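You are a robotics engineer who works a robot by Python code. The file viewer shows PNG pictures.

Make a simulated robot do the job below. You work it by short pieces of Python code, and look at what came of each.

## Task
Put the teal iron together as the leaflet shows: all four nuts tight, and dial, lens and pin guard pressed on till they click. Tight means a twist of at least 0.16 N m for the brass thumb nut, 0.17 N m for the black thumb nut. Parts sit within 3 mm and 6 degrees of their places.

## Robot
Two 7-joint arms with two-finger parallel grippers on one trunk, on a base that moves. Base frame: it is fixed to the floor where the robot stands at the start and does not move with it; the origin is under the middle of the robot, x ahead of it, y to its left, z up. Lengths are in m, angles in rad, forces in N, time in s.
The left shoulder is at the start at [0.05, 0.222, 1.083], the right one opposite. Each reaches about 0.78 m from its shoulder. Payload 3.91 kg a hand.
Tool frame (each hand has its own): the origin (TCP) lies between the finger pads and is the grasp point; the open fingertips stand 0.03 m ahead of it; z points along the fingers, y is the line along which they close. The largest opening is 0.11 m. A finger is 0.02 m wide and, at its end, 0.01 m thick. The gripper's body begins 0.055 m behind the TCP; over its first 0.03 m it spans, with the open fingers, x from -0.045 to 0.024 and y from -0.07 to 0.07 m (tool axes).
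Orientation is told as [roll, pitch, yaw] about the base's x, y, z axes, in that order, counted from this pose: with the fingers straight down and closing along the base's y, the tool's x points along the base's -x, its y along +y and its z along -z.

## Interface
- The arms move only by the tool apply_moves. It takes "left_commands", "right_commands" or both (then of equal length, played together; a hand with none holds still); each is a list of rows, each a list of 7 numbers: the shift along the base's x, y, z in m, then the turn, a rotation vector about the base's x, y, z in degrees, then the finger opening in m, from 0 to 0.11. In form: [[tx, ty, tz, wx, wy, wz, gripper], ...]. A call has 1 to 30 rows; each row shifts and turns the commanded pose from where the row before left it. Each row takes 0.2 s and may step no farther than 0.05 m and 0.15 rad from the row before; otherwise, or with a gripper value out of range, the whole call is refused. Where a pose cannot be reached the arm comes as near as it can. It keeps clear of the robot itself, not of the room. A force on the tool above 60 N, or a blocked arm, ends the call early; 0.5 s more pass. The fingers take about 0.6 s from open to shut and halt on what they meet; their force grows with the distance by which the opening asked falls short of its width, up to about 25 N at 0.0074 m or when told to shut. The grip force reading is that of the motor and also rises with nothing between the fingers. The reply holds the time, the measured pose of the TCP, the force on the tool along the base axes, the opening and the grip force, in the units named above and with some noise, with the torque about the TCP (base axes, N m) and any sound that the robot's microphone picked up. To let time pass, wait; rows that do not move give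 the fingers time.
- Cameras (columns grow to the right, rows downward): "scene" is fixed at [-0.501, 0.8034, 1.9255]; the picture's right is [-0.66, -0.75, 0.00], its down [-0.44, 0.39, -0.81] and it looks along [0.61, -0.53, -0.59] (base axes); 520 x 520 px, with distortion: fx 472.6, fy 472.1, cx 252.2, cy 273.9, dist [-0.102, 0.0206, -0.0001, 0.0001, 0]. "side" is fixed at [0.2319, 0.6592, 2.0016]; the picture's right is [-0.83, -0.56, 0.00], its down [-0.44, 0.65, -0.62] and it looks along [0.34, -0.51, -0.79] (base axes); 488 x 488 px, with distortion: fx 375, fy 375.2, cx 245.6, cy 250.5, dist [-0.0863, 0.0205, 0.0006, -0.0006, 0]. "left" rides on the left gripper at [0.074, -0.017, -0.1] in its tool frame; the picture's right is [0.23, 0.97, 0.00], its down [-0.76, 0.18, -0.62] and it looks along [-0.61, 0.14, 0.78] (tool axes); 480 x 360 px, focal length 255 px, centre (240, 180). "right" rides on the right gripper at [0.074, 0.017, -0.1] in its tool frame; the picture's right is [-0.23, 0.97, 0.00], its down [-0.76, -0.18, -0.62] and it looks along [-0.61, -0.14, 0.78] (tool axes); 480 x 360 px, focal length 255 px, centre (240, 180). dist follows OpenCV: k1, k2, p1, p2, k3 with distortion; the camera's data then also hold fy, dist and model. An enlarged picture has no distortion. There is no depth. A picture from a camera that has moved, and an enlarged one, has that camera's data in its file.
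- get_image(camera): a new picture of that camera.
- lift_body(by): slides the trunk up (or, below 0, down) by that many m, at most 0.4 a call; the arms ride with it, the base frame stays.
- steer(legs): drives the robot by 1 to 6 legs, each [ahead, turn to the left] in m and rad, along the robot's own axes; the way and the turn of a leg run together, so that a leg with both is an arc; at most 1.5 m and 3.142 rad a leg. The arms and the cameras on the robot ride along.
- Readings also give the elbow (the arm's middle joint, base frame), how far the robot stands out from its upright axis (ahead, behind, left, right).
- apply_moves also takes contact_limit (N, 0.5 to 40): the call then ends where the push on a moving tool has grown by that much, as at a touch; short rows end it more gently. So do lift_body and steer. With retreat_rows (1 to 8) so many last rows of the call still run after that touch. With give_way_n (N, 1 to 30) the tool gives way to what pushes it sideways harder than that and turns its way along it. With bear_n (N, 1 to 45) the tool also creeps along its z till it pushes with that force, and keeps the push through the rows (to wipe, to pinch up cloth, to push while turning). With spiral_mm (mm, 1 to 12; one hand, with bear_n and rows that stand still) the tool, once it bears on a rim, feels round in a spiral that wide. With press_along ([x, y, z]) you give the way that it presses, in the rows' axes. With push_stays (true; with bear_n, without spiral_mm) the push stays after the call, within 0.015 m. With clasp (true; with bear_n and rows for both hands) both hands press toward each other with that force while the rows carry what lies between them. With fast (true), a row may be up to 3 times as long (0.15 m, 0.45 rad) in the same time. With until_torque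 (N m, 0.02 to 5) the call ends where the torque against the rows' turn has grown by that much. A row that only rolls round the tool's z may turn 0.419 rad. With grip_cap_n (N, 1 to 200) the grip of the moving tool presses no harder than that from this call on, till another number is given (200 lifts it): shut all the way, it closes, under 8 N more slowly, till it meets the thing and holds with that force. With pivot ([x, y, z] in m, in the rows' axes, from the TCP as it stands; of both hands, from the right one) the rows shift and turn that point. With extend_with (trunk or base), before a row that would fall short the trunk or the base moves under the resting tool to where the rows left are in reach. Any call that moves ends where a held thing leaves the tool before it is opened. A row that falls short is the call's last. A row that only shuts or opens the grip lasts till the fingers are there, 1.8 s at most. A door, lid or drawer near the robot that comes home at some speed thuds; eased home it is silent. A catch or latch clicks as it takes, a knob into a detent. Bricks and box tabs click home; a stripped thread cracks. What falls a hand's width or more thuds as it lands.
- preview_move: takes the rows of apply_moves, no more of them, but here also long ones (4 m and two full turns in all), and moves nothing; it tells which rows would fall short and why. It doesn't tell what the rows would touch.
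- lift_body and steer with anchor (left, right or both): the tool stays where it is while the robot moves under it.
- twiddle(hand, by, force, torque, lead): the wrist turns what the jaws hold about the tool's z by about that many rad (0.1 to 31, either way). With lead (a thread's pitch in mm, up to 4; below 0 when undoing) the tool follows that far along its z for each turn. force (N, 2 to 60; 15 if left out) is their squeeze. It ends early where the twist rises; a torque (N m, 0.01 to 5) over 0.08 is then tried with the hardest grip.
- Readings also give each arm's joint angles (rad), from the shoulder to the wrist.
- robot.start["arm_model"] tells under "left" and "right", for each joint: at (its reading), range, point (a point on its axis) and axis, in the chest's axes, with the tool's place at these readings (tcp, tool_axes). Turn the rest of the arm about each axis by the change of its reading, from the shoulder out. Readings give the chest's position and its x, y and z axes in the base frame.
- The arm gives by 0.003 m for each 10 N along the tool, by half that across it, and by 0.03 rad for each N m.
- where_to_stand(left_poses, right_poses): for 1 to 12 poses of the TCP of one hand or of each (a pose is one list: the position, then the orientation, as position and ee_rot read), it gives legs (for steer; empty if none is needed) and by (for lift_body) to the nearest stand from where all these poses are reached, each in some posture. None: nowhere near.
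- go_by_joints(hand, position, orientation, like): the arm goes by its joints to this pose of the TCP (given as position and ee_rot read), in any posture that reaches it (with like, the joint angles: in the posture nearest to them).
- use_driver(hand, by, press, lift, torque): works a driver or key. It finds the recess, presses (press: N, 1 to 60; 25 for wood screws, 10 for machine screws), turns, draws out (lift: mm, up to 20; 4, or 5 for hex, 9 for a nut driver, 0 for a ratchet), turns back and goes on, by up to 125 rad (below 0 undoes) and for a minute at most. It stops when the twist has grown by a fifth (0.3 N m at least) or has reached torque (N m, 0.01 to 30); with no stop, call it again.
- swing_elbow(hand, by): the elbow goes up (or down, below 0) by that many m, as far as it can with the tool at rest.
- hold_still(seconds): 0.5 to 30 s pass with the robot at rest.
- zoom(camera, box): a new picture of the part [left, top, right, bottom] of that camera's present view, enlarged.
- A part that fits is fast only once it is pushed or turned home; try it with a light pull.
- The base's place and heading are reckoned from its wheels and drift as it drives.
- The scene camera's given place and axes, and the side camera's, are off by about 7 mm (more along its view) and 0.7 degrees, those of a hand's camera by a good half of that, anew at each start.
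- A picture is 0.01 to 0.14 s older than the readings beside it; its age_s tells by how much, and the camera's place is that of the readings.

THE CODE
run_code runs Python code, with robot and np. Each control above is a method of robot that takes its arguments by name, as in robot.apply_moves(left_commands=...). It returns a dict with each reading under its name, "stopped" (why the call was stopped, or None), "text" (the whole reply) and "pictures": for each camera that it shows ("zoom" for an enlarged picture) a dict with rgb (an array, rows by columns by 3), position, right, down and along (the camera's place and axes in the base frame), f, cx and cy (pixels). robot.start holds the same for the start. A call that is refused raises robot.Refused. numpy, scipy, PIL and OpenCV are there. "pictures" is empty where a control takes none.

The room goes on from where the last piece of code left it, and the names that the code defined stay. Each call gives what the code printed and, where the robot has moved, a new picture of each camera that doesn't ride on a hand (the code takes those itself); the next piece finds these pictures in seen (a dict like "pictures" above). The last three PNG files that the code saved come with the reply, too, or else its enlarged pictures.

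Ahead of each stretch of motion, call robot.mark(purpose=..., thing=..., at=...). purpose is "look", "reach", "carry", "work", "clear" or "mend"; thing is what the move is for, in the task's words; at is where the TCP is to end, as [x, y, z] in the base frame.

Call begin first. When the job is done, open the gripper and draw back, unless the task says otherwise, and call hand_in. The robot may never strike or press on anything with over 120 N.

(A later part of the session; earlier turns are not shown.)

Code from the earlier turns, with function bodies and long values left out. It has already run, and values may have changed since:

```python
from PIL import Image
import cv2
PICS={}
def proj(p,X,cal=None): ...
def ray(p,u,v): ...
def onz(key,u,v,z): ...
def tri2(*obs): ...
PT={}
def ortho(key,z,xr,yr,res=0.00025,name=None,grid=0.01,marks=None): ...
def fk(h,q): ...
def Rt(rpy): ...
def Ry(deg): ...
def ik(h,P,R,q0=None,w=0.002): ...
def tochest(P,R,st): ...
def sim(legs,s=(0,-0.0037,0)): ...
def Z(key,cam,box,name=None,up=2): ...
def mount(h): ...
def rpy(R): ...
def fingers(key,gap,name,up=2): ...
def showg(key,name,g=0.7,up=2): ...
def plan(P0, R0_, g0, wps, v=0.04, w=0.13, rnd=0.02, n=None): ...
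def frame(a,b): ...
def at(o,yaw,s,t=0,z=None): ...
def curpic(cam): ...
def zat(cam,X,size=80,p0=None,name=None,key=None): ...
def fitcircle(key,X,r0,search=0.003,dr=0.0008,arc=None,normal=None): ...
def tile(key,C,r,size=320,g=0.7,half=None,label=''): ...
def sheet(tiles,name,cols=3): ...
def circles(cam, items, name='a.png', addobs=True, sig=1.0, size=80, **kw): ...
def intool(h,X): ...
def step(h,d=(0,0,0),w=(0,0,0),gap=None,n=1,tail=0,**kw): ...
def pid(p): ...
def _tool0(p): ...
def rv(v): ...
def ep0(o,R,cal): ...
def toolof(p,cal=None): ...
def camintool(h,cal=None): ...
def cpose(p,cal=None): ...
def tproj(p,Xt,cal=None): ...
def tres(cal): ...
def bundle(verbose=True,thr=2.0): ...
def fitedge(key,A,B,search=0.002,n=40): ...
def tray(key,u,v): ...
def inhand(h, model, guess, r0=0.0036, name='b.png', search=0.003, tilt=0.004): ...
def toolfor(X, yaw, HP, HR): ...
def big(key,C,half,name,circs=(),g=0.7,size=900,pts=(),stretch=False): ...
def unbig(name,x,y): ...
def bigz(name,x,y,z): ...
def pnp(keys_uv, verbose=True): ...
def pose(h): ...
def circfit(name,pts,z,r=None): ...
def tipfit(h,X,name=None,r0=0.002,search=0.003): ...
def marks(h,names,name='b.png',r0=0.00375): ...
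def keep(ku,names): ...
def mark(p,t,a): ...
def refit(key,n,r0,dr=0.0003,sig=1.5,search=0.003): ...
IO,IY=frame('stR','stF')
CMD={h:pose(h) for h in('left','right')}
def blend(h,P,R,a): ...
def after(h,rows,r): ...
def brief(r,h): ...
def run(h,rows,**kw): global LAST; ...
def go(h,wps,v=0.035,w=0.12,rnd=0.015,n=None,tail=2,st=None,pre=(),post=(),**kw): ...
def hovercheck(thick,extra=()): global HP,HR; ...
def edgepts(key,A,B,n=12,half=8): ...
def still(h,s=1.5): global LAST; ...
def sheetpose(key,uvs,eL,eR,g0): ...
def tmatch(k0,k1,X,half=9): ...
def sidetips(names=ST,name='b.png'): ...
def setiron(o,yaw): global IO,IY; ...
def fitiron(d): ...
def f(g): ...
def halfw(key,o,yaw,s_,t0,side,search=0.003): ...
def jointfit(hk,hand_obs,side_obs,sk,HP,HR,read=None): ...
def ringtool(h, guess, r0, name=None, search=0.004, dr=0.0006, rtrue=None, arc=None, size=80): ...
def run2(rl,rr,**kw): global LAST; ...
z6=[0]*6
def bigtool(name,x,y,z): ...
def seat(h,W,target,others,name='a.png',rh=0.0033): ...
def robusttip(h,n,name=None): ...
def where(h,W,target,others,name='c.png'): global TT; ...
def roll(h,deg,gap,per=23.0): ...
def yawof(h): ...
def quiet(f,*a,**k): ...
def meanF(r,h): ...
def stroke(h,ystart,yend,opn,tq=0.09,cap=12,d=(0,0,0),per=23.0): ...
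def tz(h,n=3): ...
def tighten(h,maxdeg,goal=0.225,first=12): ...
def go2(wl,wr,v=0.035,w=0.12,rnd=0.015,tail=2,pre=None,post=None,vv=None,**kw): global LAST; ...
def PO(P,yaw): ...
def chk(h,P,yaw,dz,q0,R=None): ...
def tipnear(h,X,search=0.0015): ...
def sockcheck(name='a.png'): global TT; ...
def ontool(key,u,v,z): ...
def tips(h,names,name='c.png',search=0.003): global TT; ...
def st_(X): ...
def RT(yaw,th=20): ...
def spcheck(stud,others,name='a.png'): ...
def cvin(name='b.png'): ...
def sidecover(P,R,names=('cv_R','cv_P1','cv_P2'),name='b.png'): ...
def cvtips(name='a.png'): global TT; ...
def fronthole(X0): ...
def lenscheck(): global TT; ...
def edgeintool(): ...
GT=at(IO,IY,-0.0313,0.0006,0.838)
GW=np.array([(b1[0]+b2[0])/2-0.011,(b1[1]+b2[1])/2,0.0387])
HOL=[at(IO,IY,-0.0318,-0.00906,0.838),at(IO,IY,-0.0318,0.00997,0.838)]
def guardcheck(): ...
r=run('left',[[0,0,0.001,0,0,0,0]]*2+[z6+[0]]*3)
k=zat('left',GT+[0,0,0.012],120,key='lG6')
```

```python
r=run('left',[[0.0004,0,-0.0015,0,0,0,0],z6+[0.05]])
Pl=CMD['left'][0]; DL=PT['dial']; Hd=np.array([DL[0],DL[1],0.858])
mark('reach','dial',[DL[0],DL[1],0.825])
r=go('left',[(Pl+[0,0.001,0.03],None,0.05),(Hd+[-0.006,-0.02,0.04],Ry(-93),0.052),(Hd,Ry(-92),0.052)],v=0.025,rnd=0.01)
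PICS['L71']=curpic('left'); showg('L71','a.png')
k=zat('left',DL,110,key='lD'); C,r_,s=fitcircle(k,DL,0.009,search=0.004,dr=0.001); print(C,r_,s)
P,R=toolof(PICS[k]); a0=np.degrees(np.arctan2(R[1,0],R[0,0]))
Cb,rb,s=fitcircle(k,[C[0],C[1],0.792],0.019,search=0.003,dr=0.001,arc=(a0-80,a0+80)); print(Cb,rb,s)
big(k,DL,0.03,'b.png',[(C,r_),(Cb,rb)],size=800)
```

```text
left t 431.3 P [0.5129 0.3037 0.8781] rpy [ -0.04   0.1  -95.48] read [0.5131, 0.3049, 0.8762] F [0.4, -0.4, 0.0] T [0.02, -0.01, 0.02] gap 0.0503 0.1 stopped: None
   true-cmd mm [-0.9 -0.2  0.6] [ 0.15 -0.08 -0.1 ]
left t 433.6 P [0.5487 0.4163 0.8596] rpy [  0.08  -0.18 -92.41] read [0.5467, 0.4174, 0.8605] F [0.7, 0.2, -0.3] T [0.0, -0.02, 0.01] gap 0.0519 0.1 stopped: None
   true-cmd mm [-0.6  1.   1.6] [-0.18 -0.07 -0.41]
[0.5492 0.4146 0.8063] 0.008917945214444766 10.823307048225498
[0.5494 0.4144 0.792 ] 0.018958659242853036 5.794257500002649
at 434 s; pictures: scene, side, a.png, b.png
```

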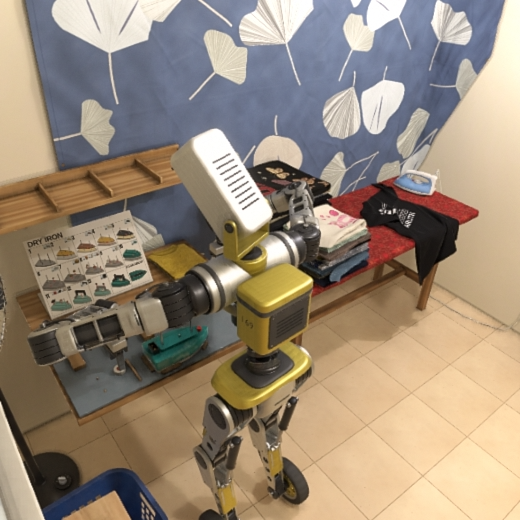

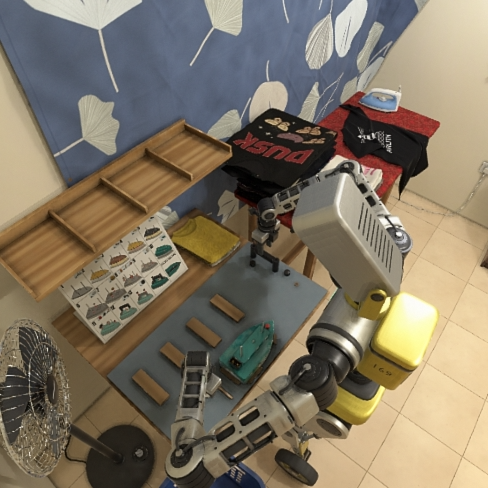

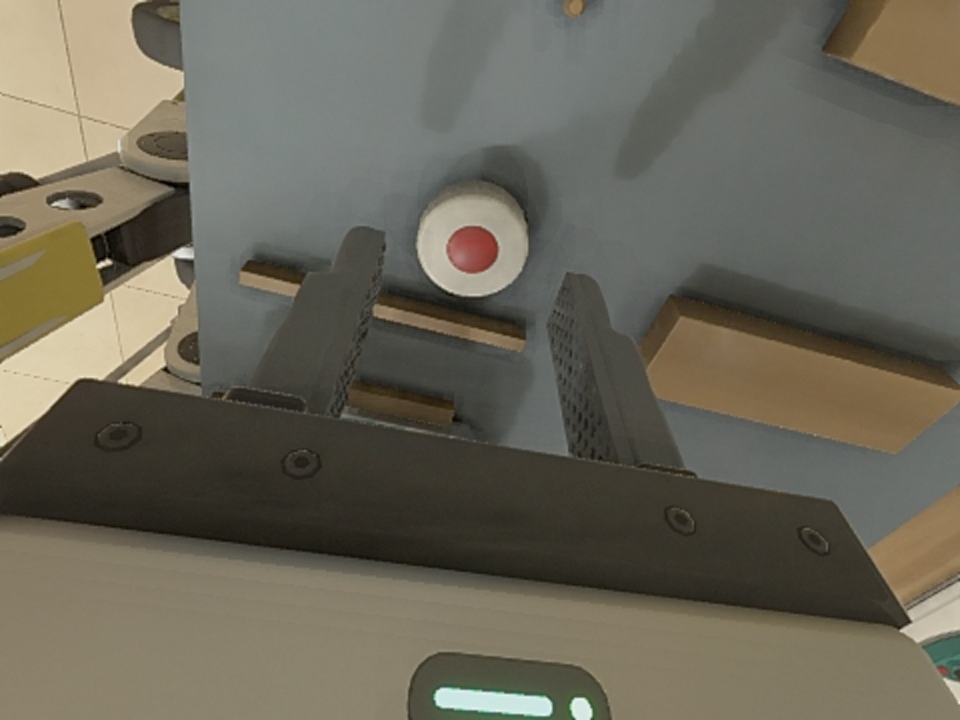

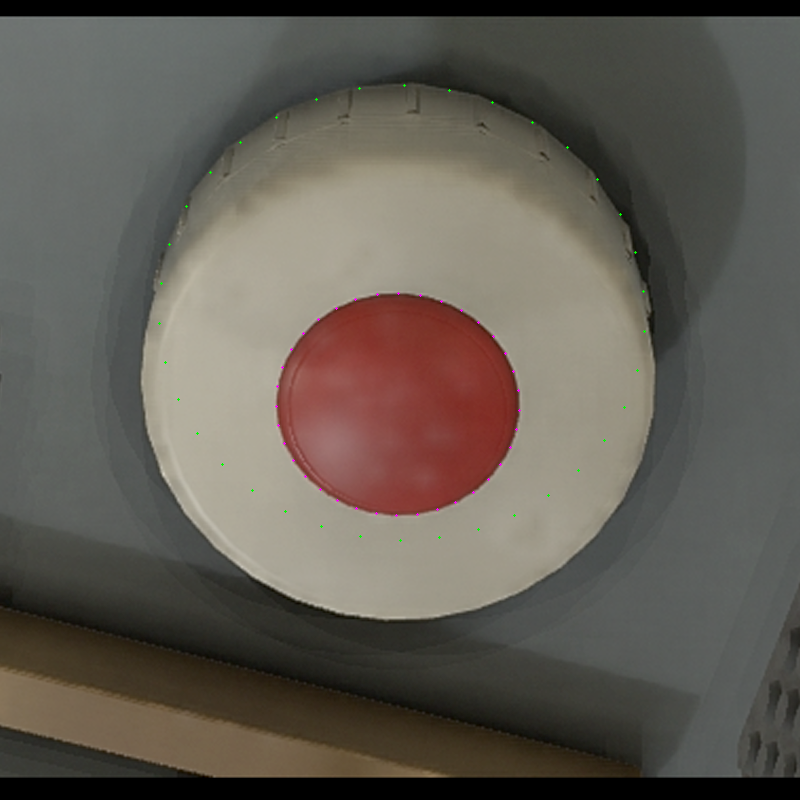

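```python
Pp,_=toolof(PICS['lD']); CMD['left']=(np.array([Pp[0],Pp[1],0.8595]),CMD['left'][1])
G=np.array([0.5493,0.4145,0.8258])
r=go('left',[(G+[0,0,0.017],Ry(-92),0.052),(G,Ry(-92),0.052)],v=0.01,post=[z6+[0.043],z6+[0.0],z6+[0.0]],tail=1,grip_cap_n=200)
P,R=pose('left'); X=np.array([P[0],P[1],0.8063]); k=zat('left',X,120,key='lD2'); C,r_,s=fitcircle(k,X,0.009,search=0.004,dr=0.0003); print(C,r_,s)
P,R=toolof(PICS[k]); a0=np.degrees(np.arctan2(R[1,0],R[0,0]))
Cb,rb,s=fitcircle(k,[C[0],C[1],0.792],0.019,search=0.003,dr=0.0003,arc=(a0-60,a0+60)); print(Cb,rb,s)
big(k,X,0.03,'b.png',[(C,r_),(Cb,rb)],size=600)
print((C-P)@R*1000,(Cb-P)@R*1000)
k=zat('side',[0.505,0.22,0.83],81,key='sI4'); showg('sI4','c.png',0.7)
SH,r_,s=fitcircle('sI4',at(IO,IY,0.064,0.0007,0.857),0.002,search=0.002,dr=0.0002); print(st_(SH),s)
for n in ('stF','stR'): C_,r_,s=fitcircle('sI4',PT[n],0.0021,search=0.002,dr=0.0001); print(n,st_(C_))
```

```text
left t 436.3 P [0.5512 0.4129 0.8249] rpy [ -0.15  -0.11 -91.92] read [0.5494, 0.4141, 0.8243] F [0.2, -0.6, 0.0] T [0.01, 0.02, -0.02] gap 0.0369 24.8 stopped: None
   true-cmd mm [ 1.9 -1.6 -0.9] [-0.1   0.15  0.08]
[0.5513 0.4148 0.8063] 0.008938439809099703 10.1435404453024
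[0.5514 0.4147 0.792 ] 0.01892121555374679 8.192848528895176
[ 1.9685  0.0612 18.594 ] [ 1.9238  0.1316 32.894 ]
[64.    0.58] 11.496411914827114
stF [110.47  -0.25]
stR [ 0.3  -0.05]
at 436 s; pictures: scene, side, b.png, c.png
```

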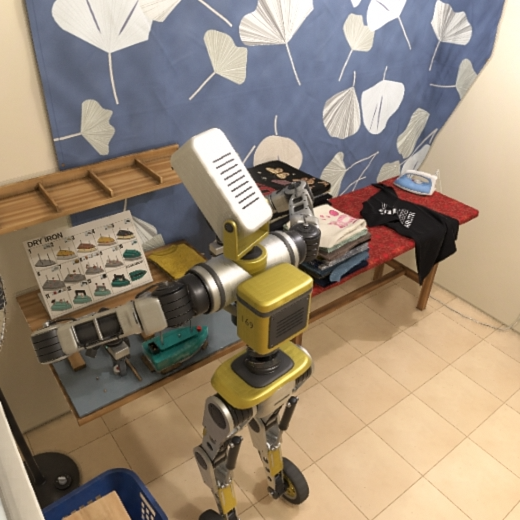

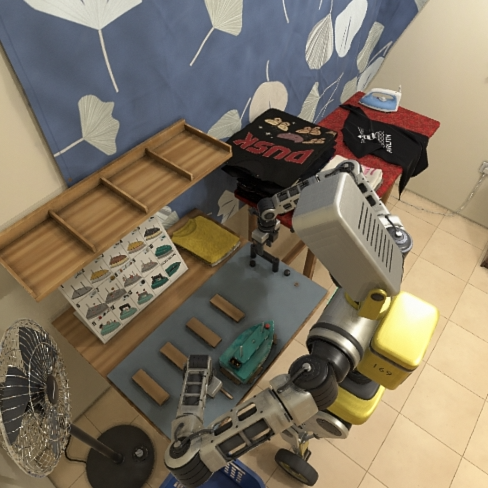

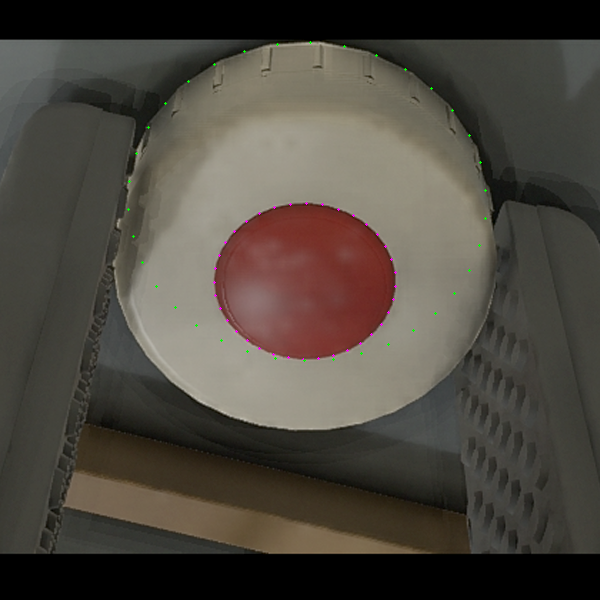

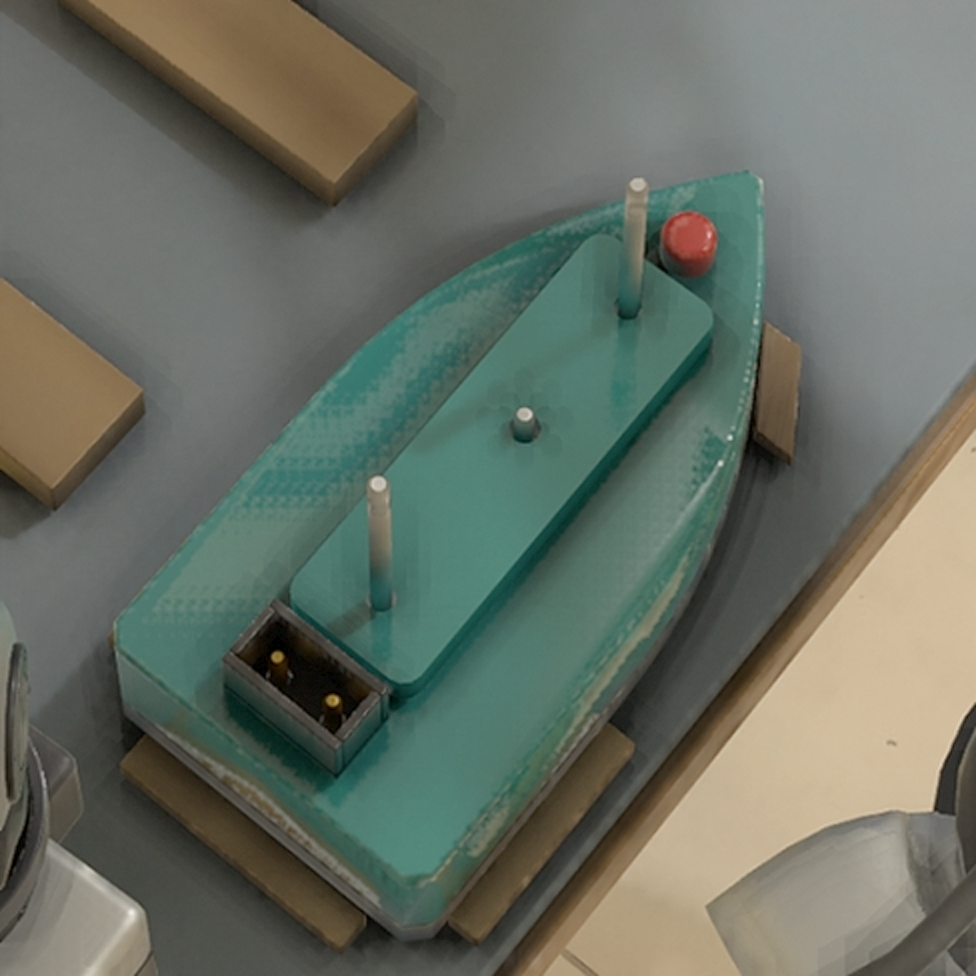

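```python
DW=np.array([0.0019,0.0001,0.0328]); SHF=at(IO,IY,0.0639,0.0007,0.857)
Rd=rv([0,0,np.radians(-3)])@R; Td=SHF+[0,-0.0004,0.0045]-Rd@DW; print(Td)
Pl=CMD['left'][0]
mark('carry','dial',Td-[0,0,0.012])
r=go('left',[(Pl+[0.003,0,0.06],None,0),([0.572,0.31,0.915],Rd,0),([0.566,0.215,0.915],None,0),([Td[0]+0.003,Td[1],0.912],None,0),(Td+[0,0,0.003],None,0)],v=0.028,rnd=0.012,tail=0,post=[[0,0,-0.0015,0,0,0,0]]*2+[z6+[0]]*3)
PICS['L72']=curpic('left'); showg('L72','a.png')
TT=[]; ob=[tipnear('left',PT['stR'],0.003)]; sheet(TT,'c.png',1)
P,R=pnp(ob); print(P,rpy(R),'dial - shaft',(P+R@DW-SHF)*1000)
k=zat('scene',SHF,87); big(k,SHF,0.04,'b.png',[(SHF,0.002),(P+R@DW,0.019)],size=600)
```

```text
[0.5044 0.2047 0.8943]
left t 440.4 P [0.5024 0.2037 0.8927] rpy [ -0.    -0.03 -94.8 ] read [0.5032, 0.2055, 0.8929] F [-0.5, -0.5, 0.2] T [0.0, 0.01, -0.02] gap 0.0369 25.1 stopped: None
   true-cmd mm [-1.9 -1.  -1.6] [ 0.06 -0.15  0.13]
pose offset [ 0.74  1.45 -0.07 -0.4   0.19 -0.31] res [ 0.2 -0.2]
[0.5032 0.2051 0.8927] [ -0.0131  -0.0564 -94.8172] dial - shaft [-1.1031  0.0767  2.8645]
at 440 s; pictures: scene, side, a.png, c.png, b.png
```

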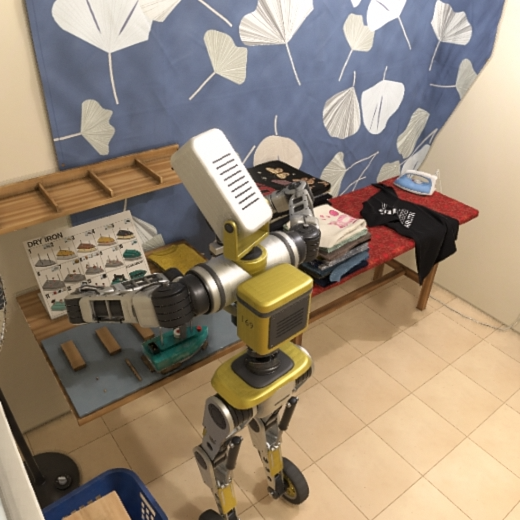

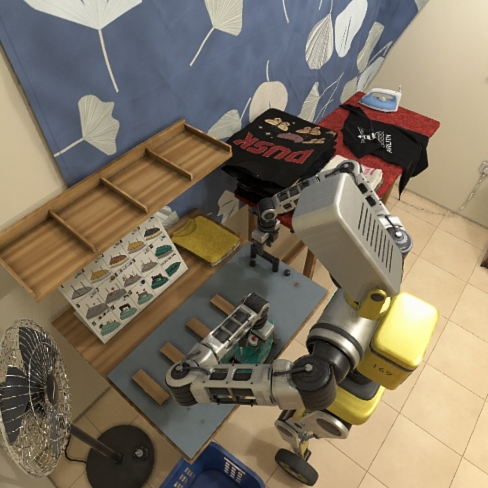

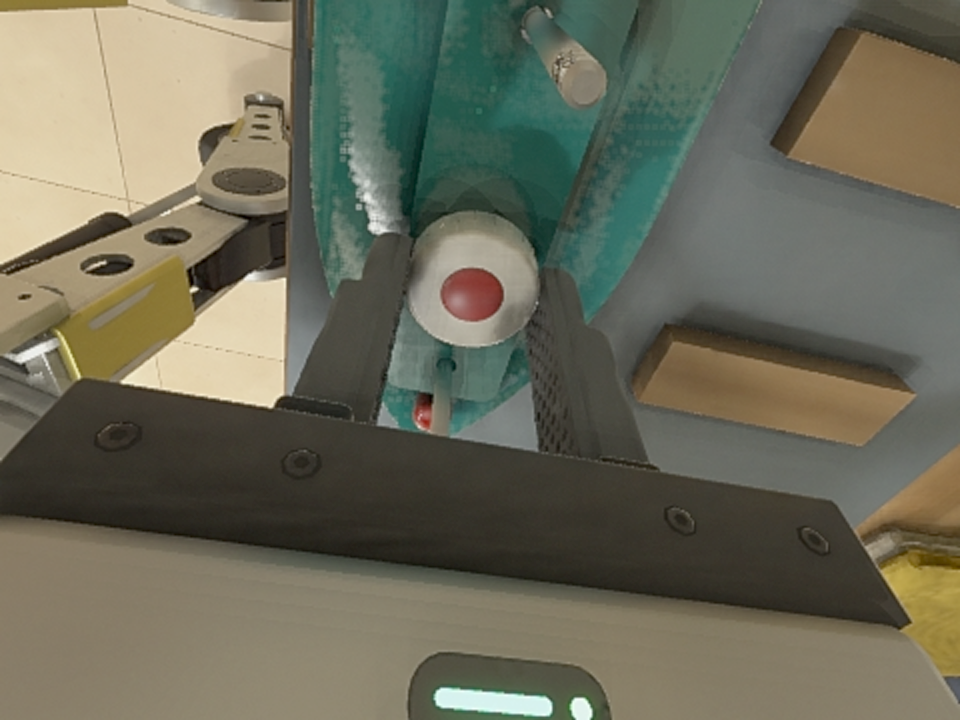

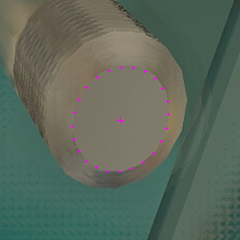

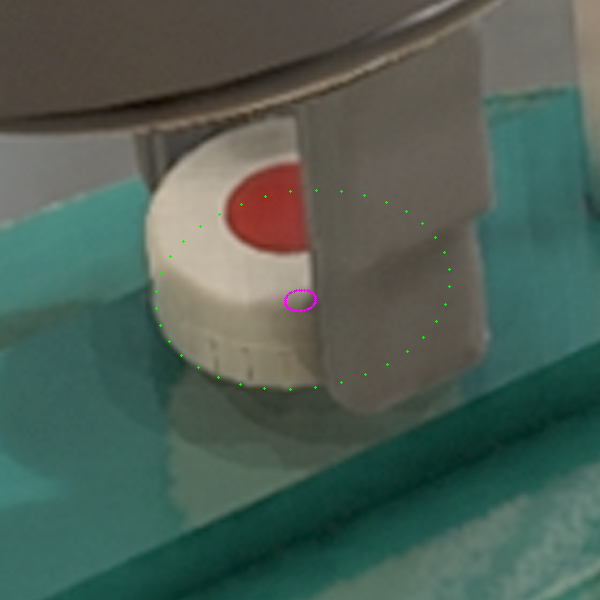

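```python
r=run('left',[[0.001,0,-0.001,0,0,0,0]]+[z6+[0]]*3)
def dialcheck():
    global TT; TT=[]; ob=[tipnear('left',PT['stR'],0.003)]; sheet(TT,'c.png',1)
    P,R=pnp(ob); e=P+R@DW-SHF; print(P,rpy(R),'dial - shaft',e*1000); return e
e=dialcheck()
if np.linalg.norm(e[:2])<0.0012:
    mark('work','dial',[Td[0],Td[1],0.882])
    r=run('left',[[-0.7*e[0],-0.7*e[1],-0.0005,0,0,0,0]]+[[0,0,-0.0015,0,0,0,0]]*9,contact_limit=7)
    e=dialcheck()
    k=zat('scene',SHF,87); big(k,SHF,0.04,'b.png',size=600)
    P,R=pose('left'); k=zat('left',P+R@DW,140,key='lD3'); showg('lD3','a.png',0.7)
```

```text
left t 441.3 P [0.5047 0.2048 0.8915] rpy [  0.     0.12 -94.82] read [0.5044, 0.2047, 0.8926] F [0.6, -0.6, -0.2] T [-0.01, 0.01, 0.02] gap 0.0369 24.4 stopped: None
   true-cmd mm [-0.1  0.4 -1.4] [ 0.2  -0.13  0.07]
pose offset [ 0.39 -0.07  0.08  0.06  0.1  -0.21] res [0.1 0. ]
[0.5051 0.2048 0.8916] [ -0.002    0.1207 -94.8328] dial - shaft [ 0.8712 -0.1819  1.837 ]
left t 443.9 P [0.5056 0.2035 0.8824] rpy [  0.03   0.04 -94.75] read [0.5037, 0.2051, 0.8828] F [0.1, 0.1, 0.8] T [0.02, 0.02, -0.04] gap 0.0369 25.3 stopped: stopped in row 10 (left hand): the force on the tool changed by as much as was asked; the commanded pose now lies on the row's line, as far along as the tool got
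    ['heard: snap']
pose offset [-0.62  0.94 -0.3  -0.48 -0.2   0.38] res [-0.1 -0.2]
[0.5049 0.2044 0.8821] [  0.0411   0.0109 -94.7283] dial - shaft [ 0.6973 -0.564  -7.7405]
at 444 s; pictures: scene, side, c.png, b.png, a.png
```

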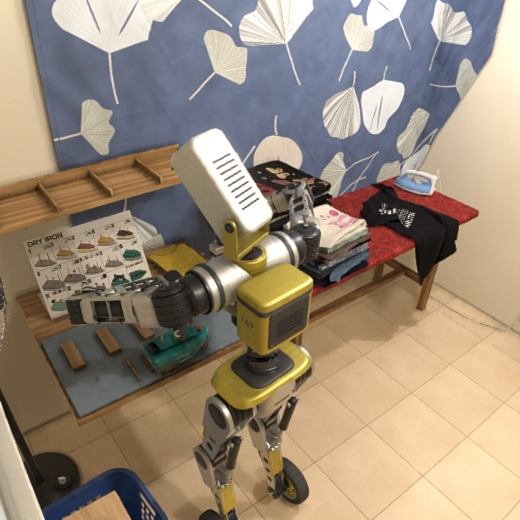

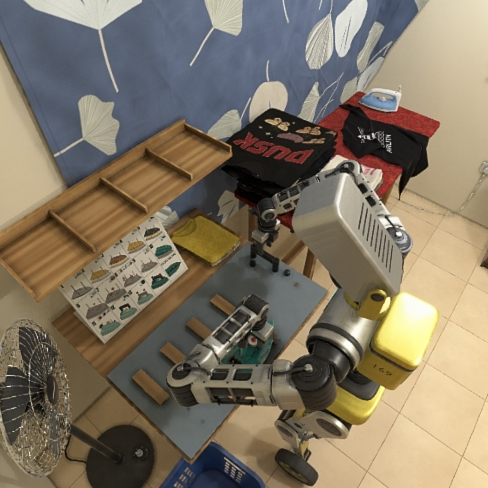

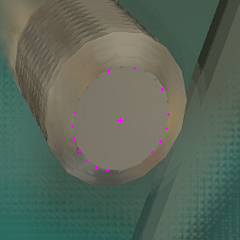

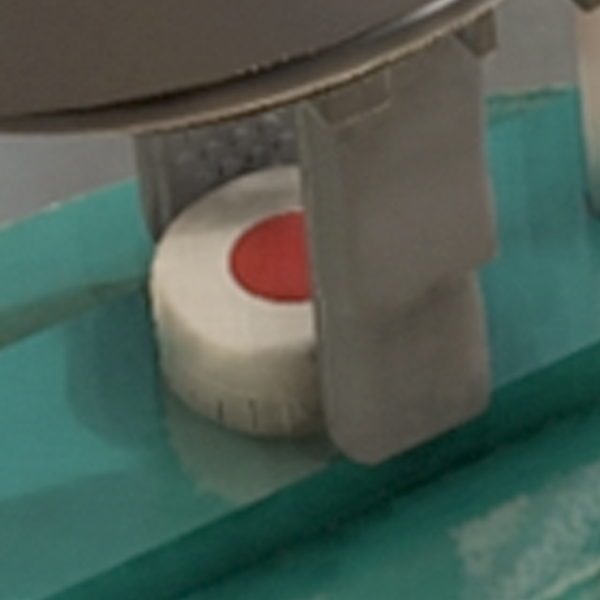

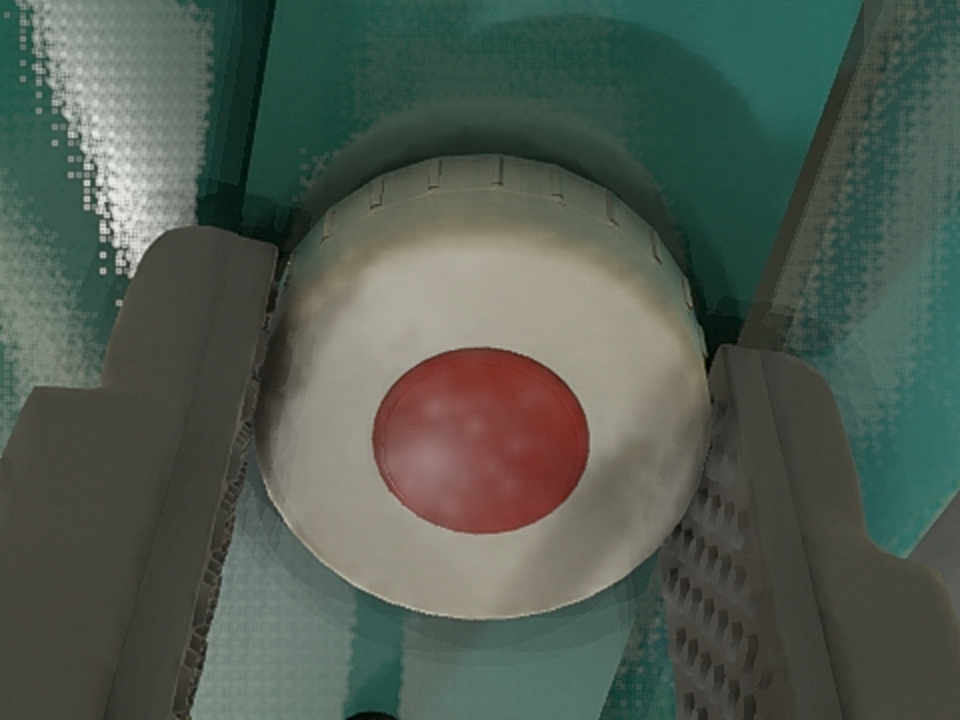

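```python
P0,R0_=pose('left'); k0=zat('left',at(IO,IY,0,0,0.849),80,key='h0'); box=None
p0=curpic('left')
r=run('left',[[0,0,0.0012,0,0,0,0]]*2+[z6+[0]]*4)
print([l for l in r['text'].split('\n') if 'mean' in l])
e=dialcheck()
p1=curpic('left')
Image.fromarray(np.hstack([cv2.resize(p['rgb'][0:230,140:340].astype('uint8'),None,fx=2.4,fy=2.4,interpolation=cv2.INTER_CUBIC) for p in(p0,p1)])).save('a.png')
k=zat('scene',SHF,87); big(k,SHF,0.04,'b.png',size=600)
```

```text
left t 445.1 P [0.5056 0.2039 0.8837] rpy [  0.04  -0.   -94.79] read [0.5048, 0.2044, 0.8844] F [0.9, 0.0, -0.9] T [-0.04, -0.04, 0.0] gap 0.0369 25.1 stopped: None
   true-cmd mm [ 0.1  0.4 -1. ] [-0.04 -0.   -0.04]
['left_mean force: [0.05, 0.08, -0.43]', 'right_mean force: [0.1, 0.13, -0.27]']
pose offset [-0.69  0.58 -0.25 -0.32 -0.21  0.39] res [-0.1 -0.1]
[0.5049 0.2045 0.8835] [  0.0492  -0.0188 -94.7652] dial - shaft [ 0.6961 -0.5174 -6.3366]
at 445 s; pictures: scene, side, c.png, a.png, b.png
```

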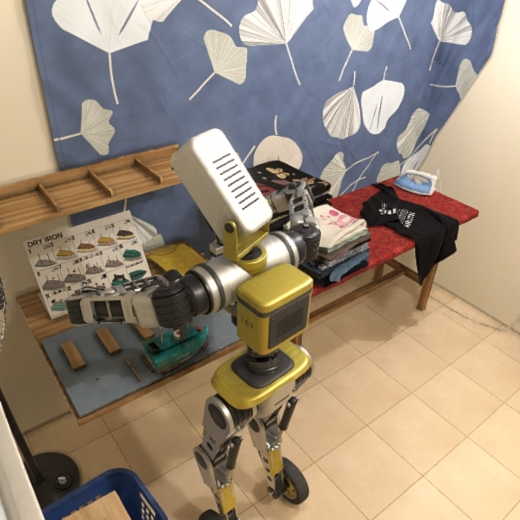

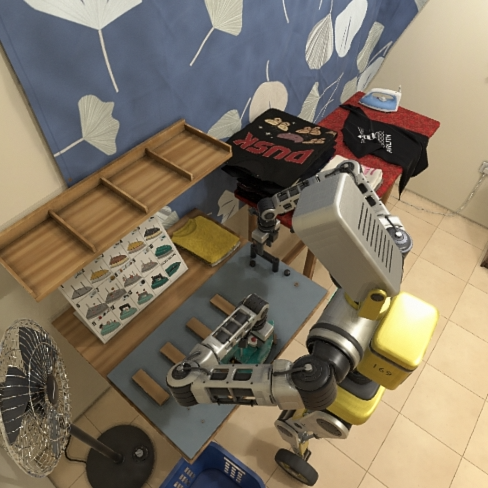

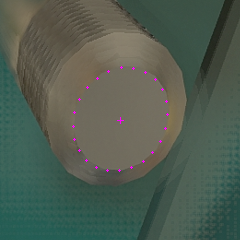

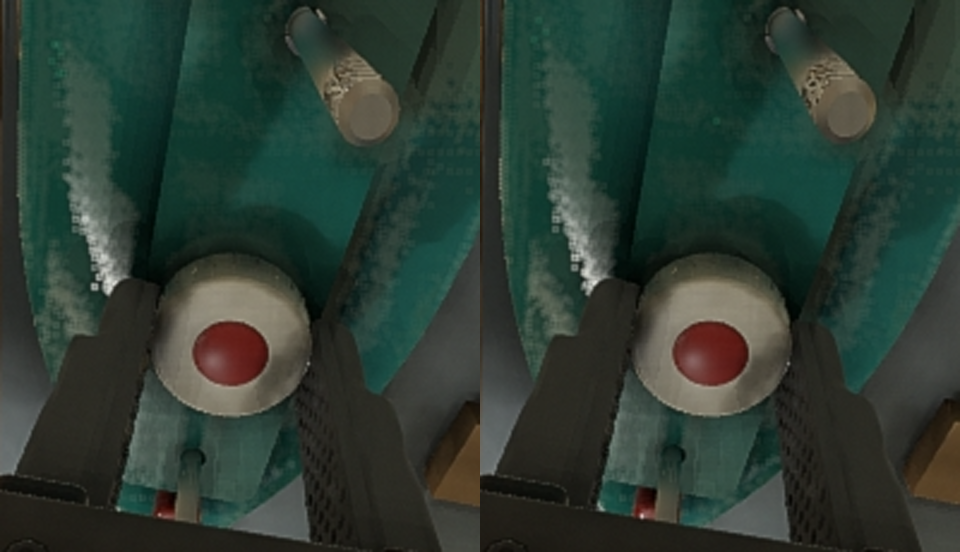

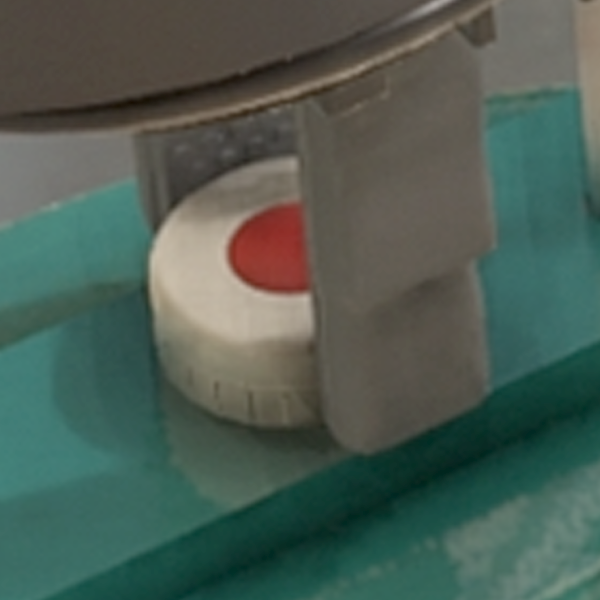

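```python
r=run('left',[[0,0,0.0012,0,0,0,0]]*4+[z6+[0]]*4)
print([l for l in r['text'].split('\n') if 'mean' in l])
e=dialcheck()
k=zat('scene',SHF,87); a=big(k,SHF,0.04,'b.png',size=600)
```

```text
left t 446.8 P [0.5046 0.2036 0.8892] rpy [ -0.01   0.05 -94.75] read [0.505, 0.2052, 0.8884] F [0.2, 0.0, 0.6] T [-0.01, 0.01, -0.02] gap 0.0369 24.8 stopped: None
   true-cmd mm [-1.   0.  -0.1] [0.02 0.04 0.01]
['left_mean force: [-0.15, -0.05, -0.45]', 'right_mean force: [-0.3, 0.3, -0.36]']
pose offset [-0.23  1.12 -0.23 -0.43 -0.05  0.18] res [-0.  -0.2]
[0.5044 0.2047 0.889 ] [ -0.0087   0.0211 -94.7359] dial - shaft [ 0.0963 -0.2598 -0.7882]
at 447 s; pictures: scene, side, c.png, b.png
```

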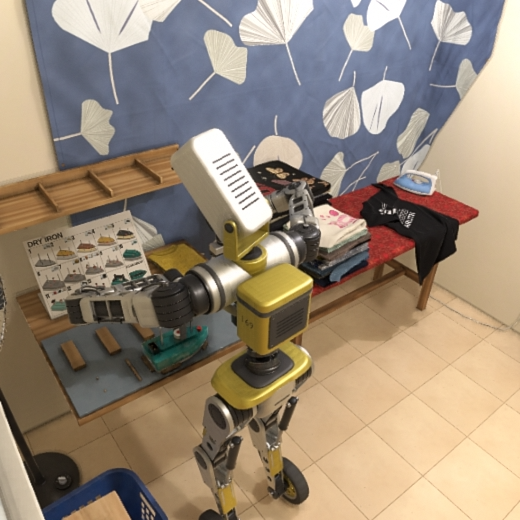

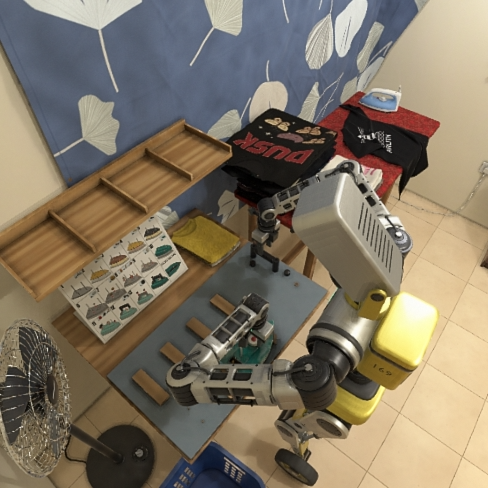

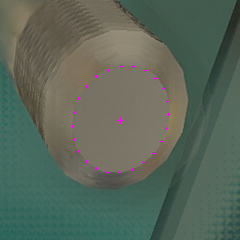

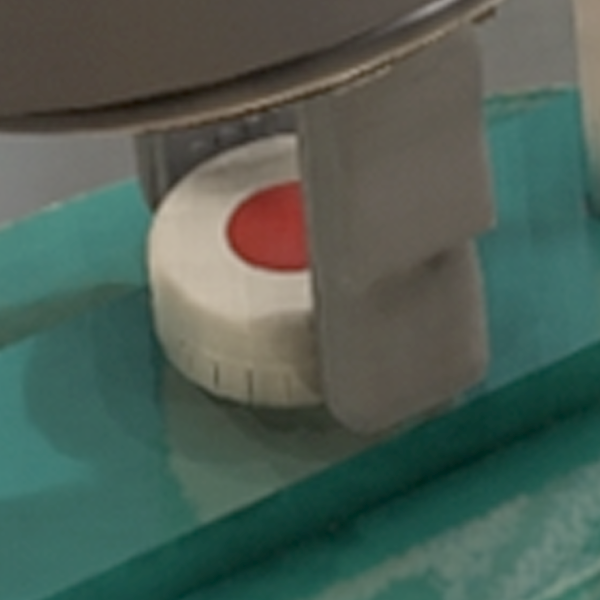

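```python
ks=[x for x in PICS if x.startswith('z') and PICS[x]['cam']=='scene'][-4:]; print(ks)
def shift(k0,k1,X,half):
    a=PICS[k0]['rgb'].astype('float32'); b=PICS[k1]['rgb'].astype('float32'); u,v=proj(PICS[k0],X)[0]; u=int(u);v=int(v)
    t=a[v-half:v+half,u-half:u+half]; res=cv2.matchTemplate(b[v-half-40:v+half+40,u-half-15:u+half+15],t,cv2.TM_CCOEFF_NORMED)
    y,x=np.unravel_index(res.argmax(),res.shape); dy=(res[y-1,x]-res[y+1,x])/(2*(res[y-1,x]-2*res[y,x]+res[y+1,x])) if 0<y<res.shape[0]-1 else 0
    pp=proj(PICS[k0],X+[0,0,0.001])[0]-proj(PICS[k0],X)[0]
    return round((y+dy-40+PICS[k0]['cy']-PICS[k1]['cy'])/pp[1],2),x-15,round(float(res.max()),2)
for k1 in ks[2:]+ks[:1]:
    print(k1,'dial',shift(ks[1],k1,at(IO,IY,0.058,0.003,0.8635),14),'guard',shift(ks[1],k1,at(IO,IY,-0.032,0,0.85),25),'lens',shift(ks[1],k1,at(IO,IY,0.14,0,0.848),18))
r=still('left',3)
print([l for l in r['text'].split('\n') if 'force' in l])
```

```text
['z270', 'z273', 'z275', 'z277']
z275 dial (np.float64(1.56), np.int64(0), 0.99) guard (np.float64(0.0), np.int64(0), 1.0) lens (np.float64(0.0), np.int64(0), 1.0)
z277 dial (np.float64(5.42), np.int64(-1), 0.99) guard (np.float64(0.0), np.int64(0), 1.0) lens (np.float64(0.0), np.int64(0), 1.0)
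z270 dial (np.float64(8.68), np.int64(-1), 0.95) guard (np.float64(0.0), np.int64(0), 1.0) lens (np.float64(-0.01), np.int64(0), 1.0)
['left_force: [-0.1, -0.7, 0.2]', 'left_mean force: [-0.01, 0.09, -0.5]', 'left_torque: [-0.01, -0.03, -0.02]', 'right_mean force: [-0.04, 0.23, 0.08]']
['left_force: [-0.1, -0.7, 0.2]', 'left_mean force: [-0.01, 0.09, -0.5]', 'left_grasp_force: 25.1', 'right_force: [-1.0, 0.4, -0.9]', 'right_mean force: [-0.04, 0.23, 0.08]', 'right_grasp_force: 0.1']
at 450 s; pictures: scene, side
```

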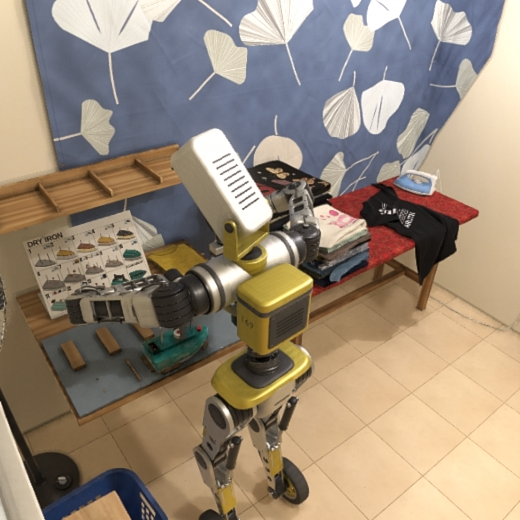

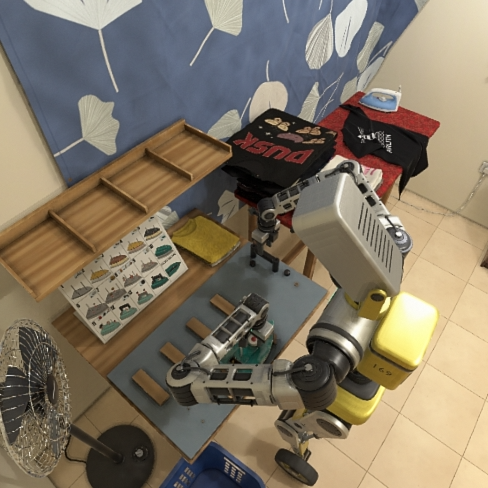

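```python
r=run('left',[[0,0,0.001,0,0,0,0]]*2+[z6+[0]]*4)
print([l for l in r['text'].split('\n') if 'mean' in l])
e=dialcheck()
k1=zat('scene',SHF,87); a=big(k1,SHF,0.04,'b.png',size=600)
print(k1,'dial',shift(ks[2],k1,at(IO,IY,0.058,0.003,0.865),14),'guard',shift(ks[1],k1,at(IO,IY,-0.032,0,0.85),25),'lens',shift(ks[1],k1,at(IO,IY,0.14,0,0.848),18))
```

```text
left t 451.1 P [0.5056 0.2036 0.8923] rpy [  0.01  -0.03 -94.72] read [0.5047, 0.2052, 0.8912] F [-0.2, 0.1, -2.1] T [-0.05, -0.01, 0.02] gap 0.0369 24.5 stopped: None
   true-cmd mm [ 0.2 -0.   1.1] [-0.06  0.01  0.03]
['left_mean force: [-0.23, 0.27, -1.94]', 'right_mean force: [-0.27, 0.18, 0.0]']
pose offset [-1.09  1.13 -0.39 -0.5  -0.26  0.63] res [-0.2 -0.2]
[0.5045 0.2047 0.8919] [  0.0269  -0.0564 -94.6846] dial - shaft [ 0.2183 -0.3243  2.1481]
z279 dial (np.float64(6.79), np.int64(-1), 0.98) guard (np.float64(0.07), np.int64(-1), 0.95) lens (np.float64(4.38), np.int64(-1), 0.98)
at 451 s; pictures: scene, side, c.png, b.png
```

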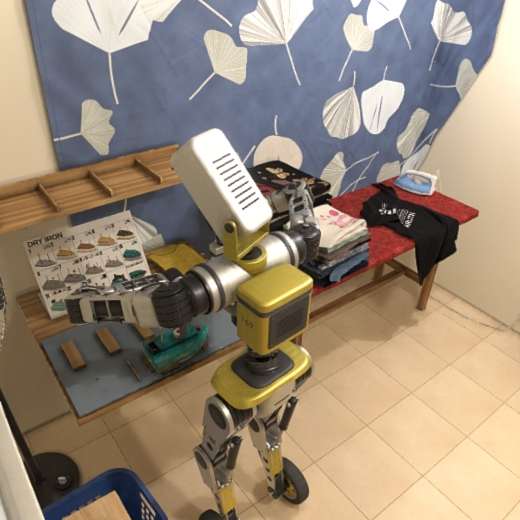

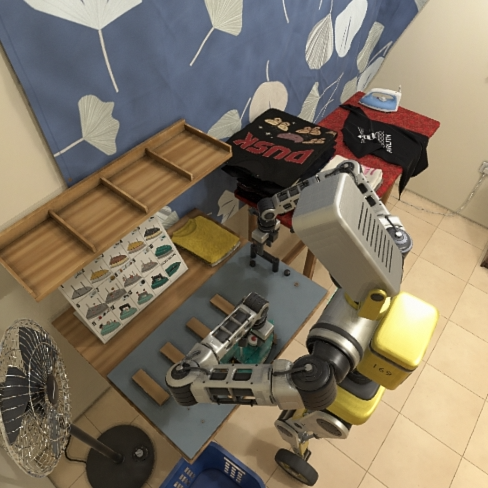

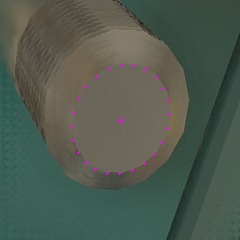

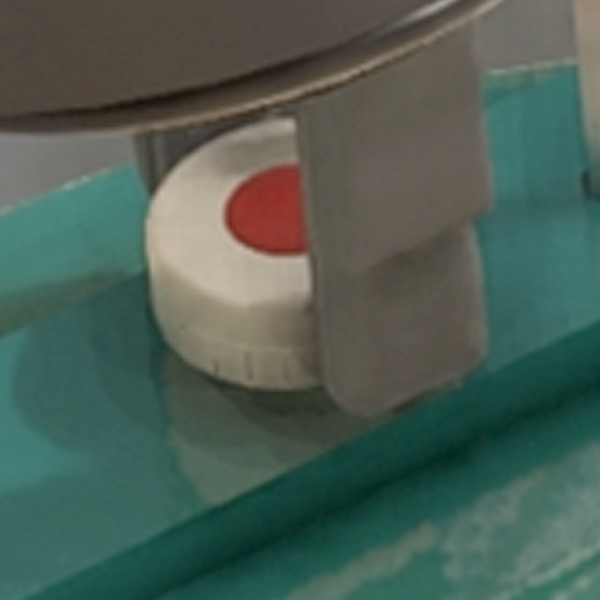

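```python
r=run('left',[[0,0,-0.0015,0,0,0,0]]*5+[[0,0,-0.001,0,0,0,0]]*4,contact_limit=6)
e=dialcheck()
k1=zat('scene',SHF,87); a=big(k1,SHF,0.04,'b.png',size=600)
print(k1,'dial',shift(ks[1],k1,at(IO,IY,0.058,0.003,0.8635),14),'guard',shift(ks[1],k1,at(IO,IY,-0.032,0,0.85),25),'lens',shift(ks[1],k1,at(IO,IY,0.14,0,0.848),18))
```

```text
left t 452.8 P [0.5052 0.2051 0.8874] rpy [  0.04   0.08 -94.72] read [0.5039, 0.2055, 0.8876] F [-0.5, -0.2, -1.3] T [0.01, 0.0, 0.01] gap 0.0369 24.7 stopped: stopped in row 6 (left hand): the force on the tool changed by as much as was asked; the commanded pose now lies on the row's line, as far along as the tool got
pose offset [-0.29 -0.34 -0.    0.1  -0.09  0.14] res [-0.1  0. ]
[0.5049 0.2047 0.8874] [  0.0402   0.0903 -94.7127] dial - shaft [ 0.6891 -0.2151 -2.3999]
z281 dial (np.float64(4.64), np.int64(-1), 0.99) guard (np.float64(-0.07), np.int64(0), 0.98) lens (np.float64(0.23), np.int64(-1), 0.98)
at 453 s; pictures: scene, side, c.png, b.png
```

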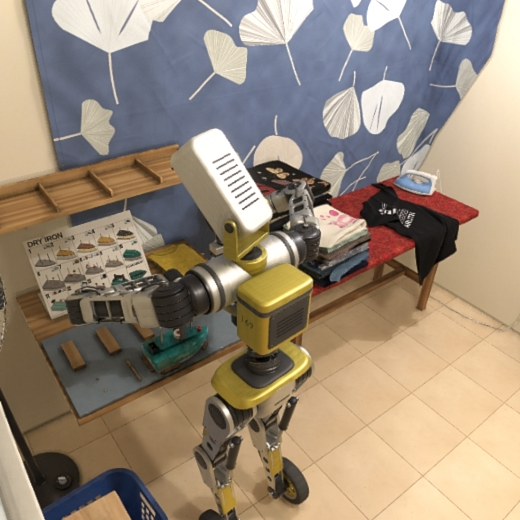

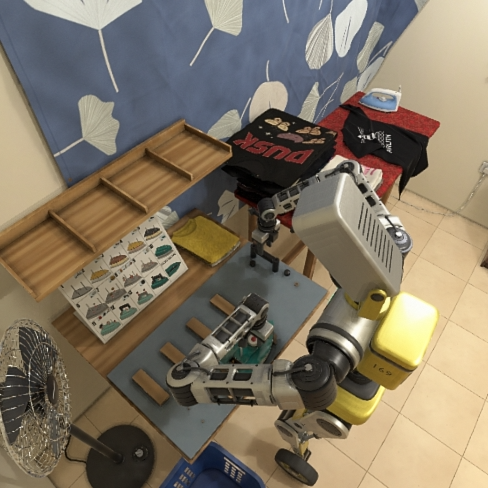

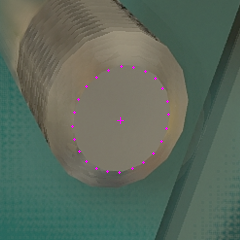

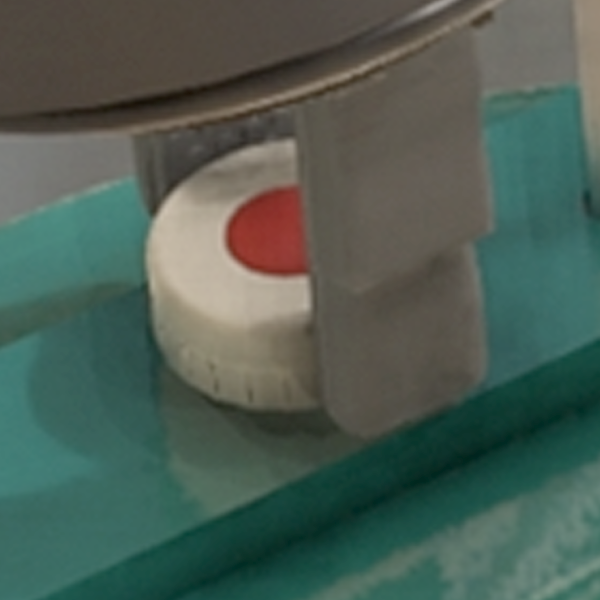

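```python
def dialin(key=None):
    if key is None:
        P,R=pose('left'); key=zat('left',P+R@DW,140)
    P,R=toolof(PICS[key]); a0=np.degrees(np.arctan2(R[1,0],R[0,0]))
    C,r_,s=fitcircle(key,P+R@[0.0019,0.0001,0.0186],0.009,search=0.002,dr=0.0002)
    Cb,rb,s=fitcircle(key,P+R@DW,0.019,search=0.002,dr=0.00005,arc=(a0-60,a0+60))
    Ct,rt,s=fitcircle(key,P+R@[0.0019,0.0001,0.021],0.019,search=0.002,dr=0.00005,arc=(a0+130,a0+230))
    print(key,'red',np.round((C-P)@R*1000,2),round(r_*1000,2),'base',np.round((Cb-P)@R*1000,2),'far rim',np.round((Ct-P)@R*1000,2)); return key
dialin('lD2'); dialin('lD3'); k=dialin(); showg(k,'a.png',0.7)
# scene: sub-pixel side shift of the dial against the seated picture
def shift2(k0,k1,X,half):
    a=PICS[k0]['rgb'].astype('float32'); b=PICS[k1]['rgb'].astype('float32'); u,v=proj(PICS[k0],X)[0]; u=int(u);v=int(v)
    t=a[v-half:v+half,u-half:u+half]; res=cv2.matchTemplate(b[v-half-40:v+half+40,u-half-15:u+half+15],t,cv2.TM_CCOEFF_NORMED)
    y,x=np.unravel_index(res.argmax(),res.shape); f=lambda m,c,p:(m-p)/(2*(m-2*c+p))
    return np.round([x+f(res[y,x-1],res[y,x],res[y,x+1])-15,y+f(res[y-1,x],res[y,x],res[y+1,x])-40],2)
for kk in ['z275','z277','z279','z281']: print(kk,shift2('z273',kk,at(IO,IY,0.058,0.003,0.8635),14))
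X=at(IO,IY,0.058,0.003,0.8635); print([proj(PICS['z273'],X+d)[0]-proj(PICS['z273'],X)[0] for d in np.eye(3)*0.001])
```

```text
lD2 red [ 1.97  0.06 18.6 ] 8.94 base [ 1.97  0.12 32.8 ] far rim [ 0.93  0.22 21.  ]
lD3 red [ 1.99  0.06 18.6 ] 8.92 base [ 1.71  0.14 32.8 ] far rim [ 1.02  0.25 21.  ]
z282 red [ 1.99  0.06 18.6 ] 8.92 base [ 2.01  0.14 32.8 ] far rim [ 1.05  0.26 21.  ]
z275 [-0.38 -2.07]
z277 [-0.69 -7.2 ]
z279 [ -1.05 -11.11]
z281 [-0.96 -6.17]
[array([-1.0314, -0.9235]), array([-1.4902,  0.8107]), array([-0.1421, -1.3287])]
at 453 s; pictures: a.png
```

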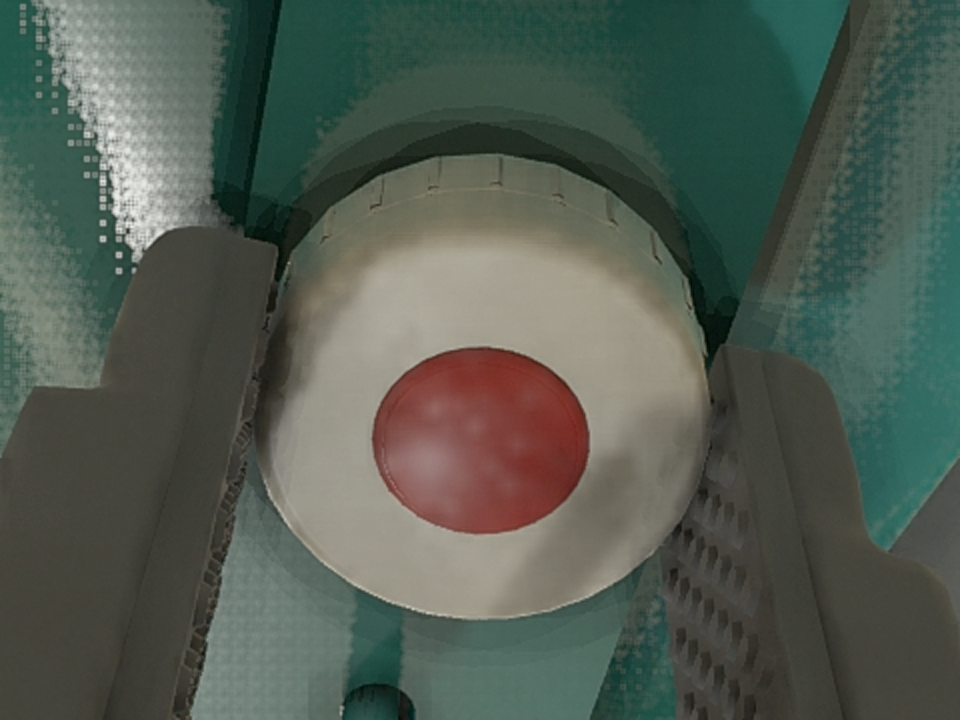

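```python
mark('mend','dial and thermostat',[0.5041,0.2051,0.882])
r=run('left',[[-0.0008,0.0004,0,0,0,0,0],z6+[0],z6+[0]]+[[0,0,-0.001,0,0,0,0]]*8,contact_limit=5)
e=dialcheck()
k1=zat('scene',SHF,87); a=big(k1,SHF,0.04,'b.png',size=600)
print(k1,'dial',shift2(ks[1],k1,at(IO,IY,0.058,0.003,0.8635),14),'guard',shift2(ks[1],k1,at(IO,IY,-0.032,0,0.85),25),'lens',shift2(ks[1],k1,at(IO,IY,0.14,0,0.848),18))
```

```text
left t 455.3 P [0.5043 0.2037 0.8831] rpy [  0.12  -0.1  -94.87] read [0.5029, 0.2067, 0.8832] F [0.3, 0.1, 0.3] T [-0.03, 0.01, -0.02] gap 0.0369 25.3 stopped: stopped in row 10 (left hand): the force on the tool changed by as much as was asked; the commanded pose now lies on the row's line, as far along as the tool got
pose offset [-0.51  1.7  -0.45 -0.8  -0.15  0.36] res [-0.  -0.3]
[0.5038 0.2054 0.8826] [  0.137   -0.1486 -94.8454] dial - shaft [-0.4405  0.3115 -7.1807]
z284 dial [-0.26  1.57] guard [-0.24  0.11] lens [-0.71 -0.28]
at 455 s; pictures: scene, side, c.png, b.png
```

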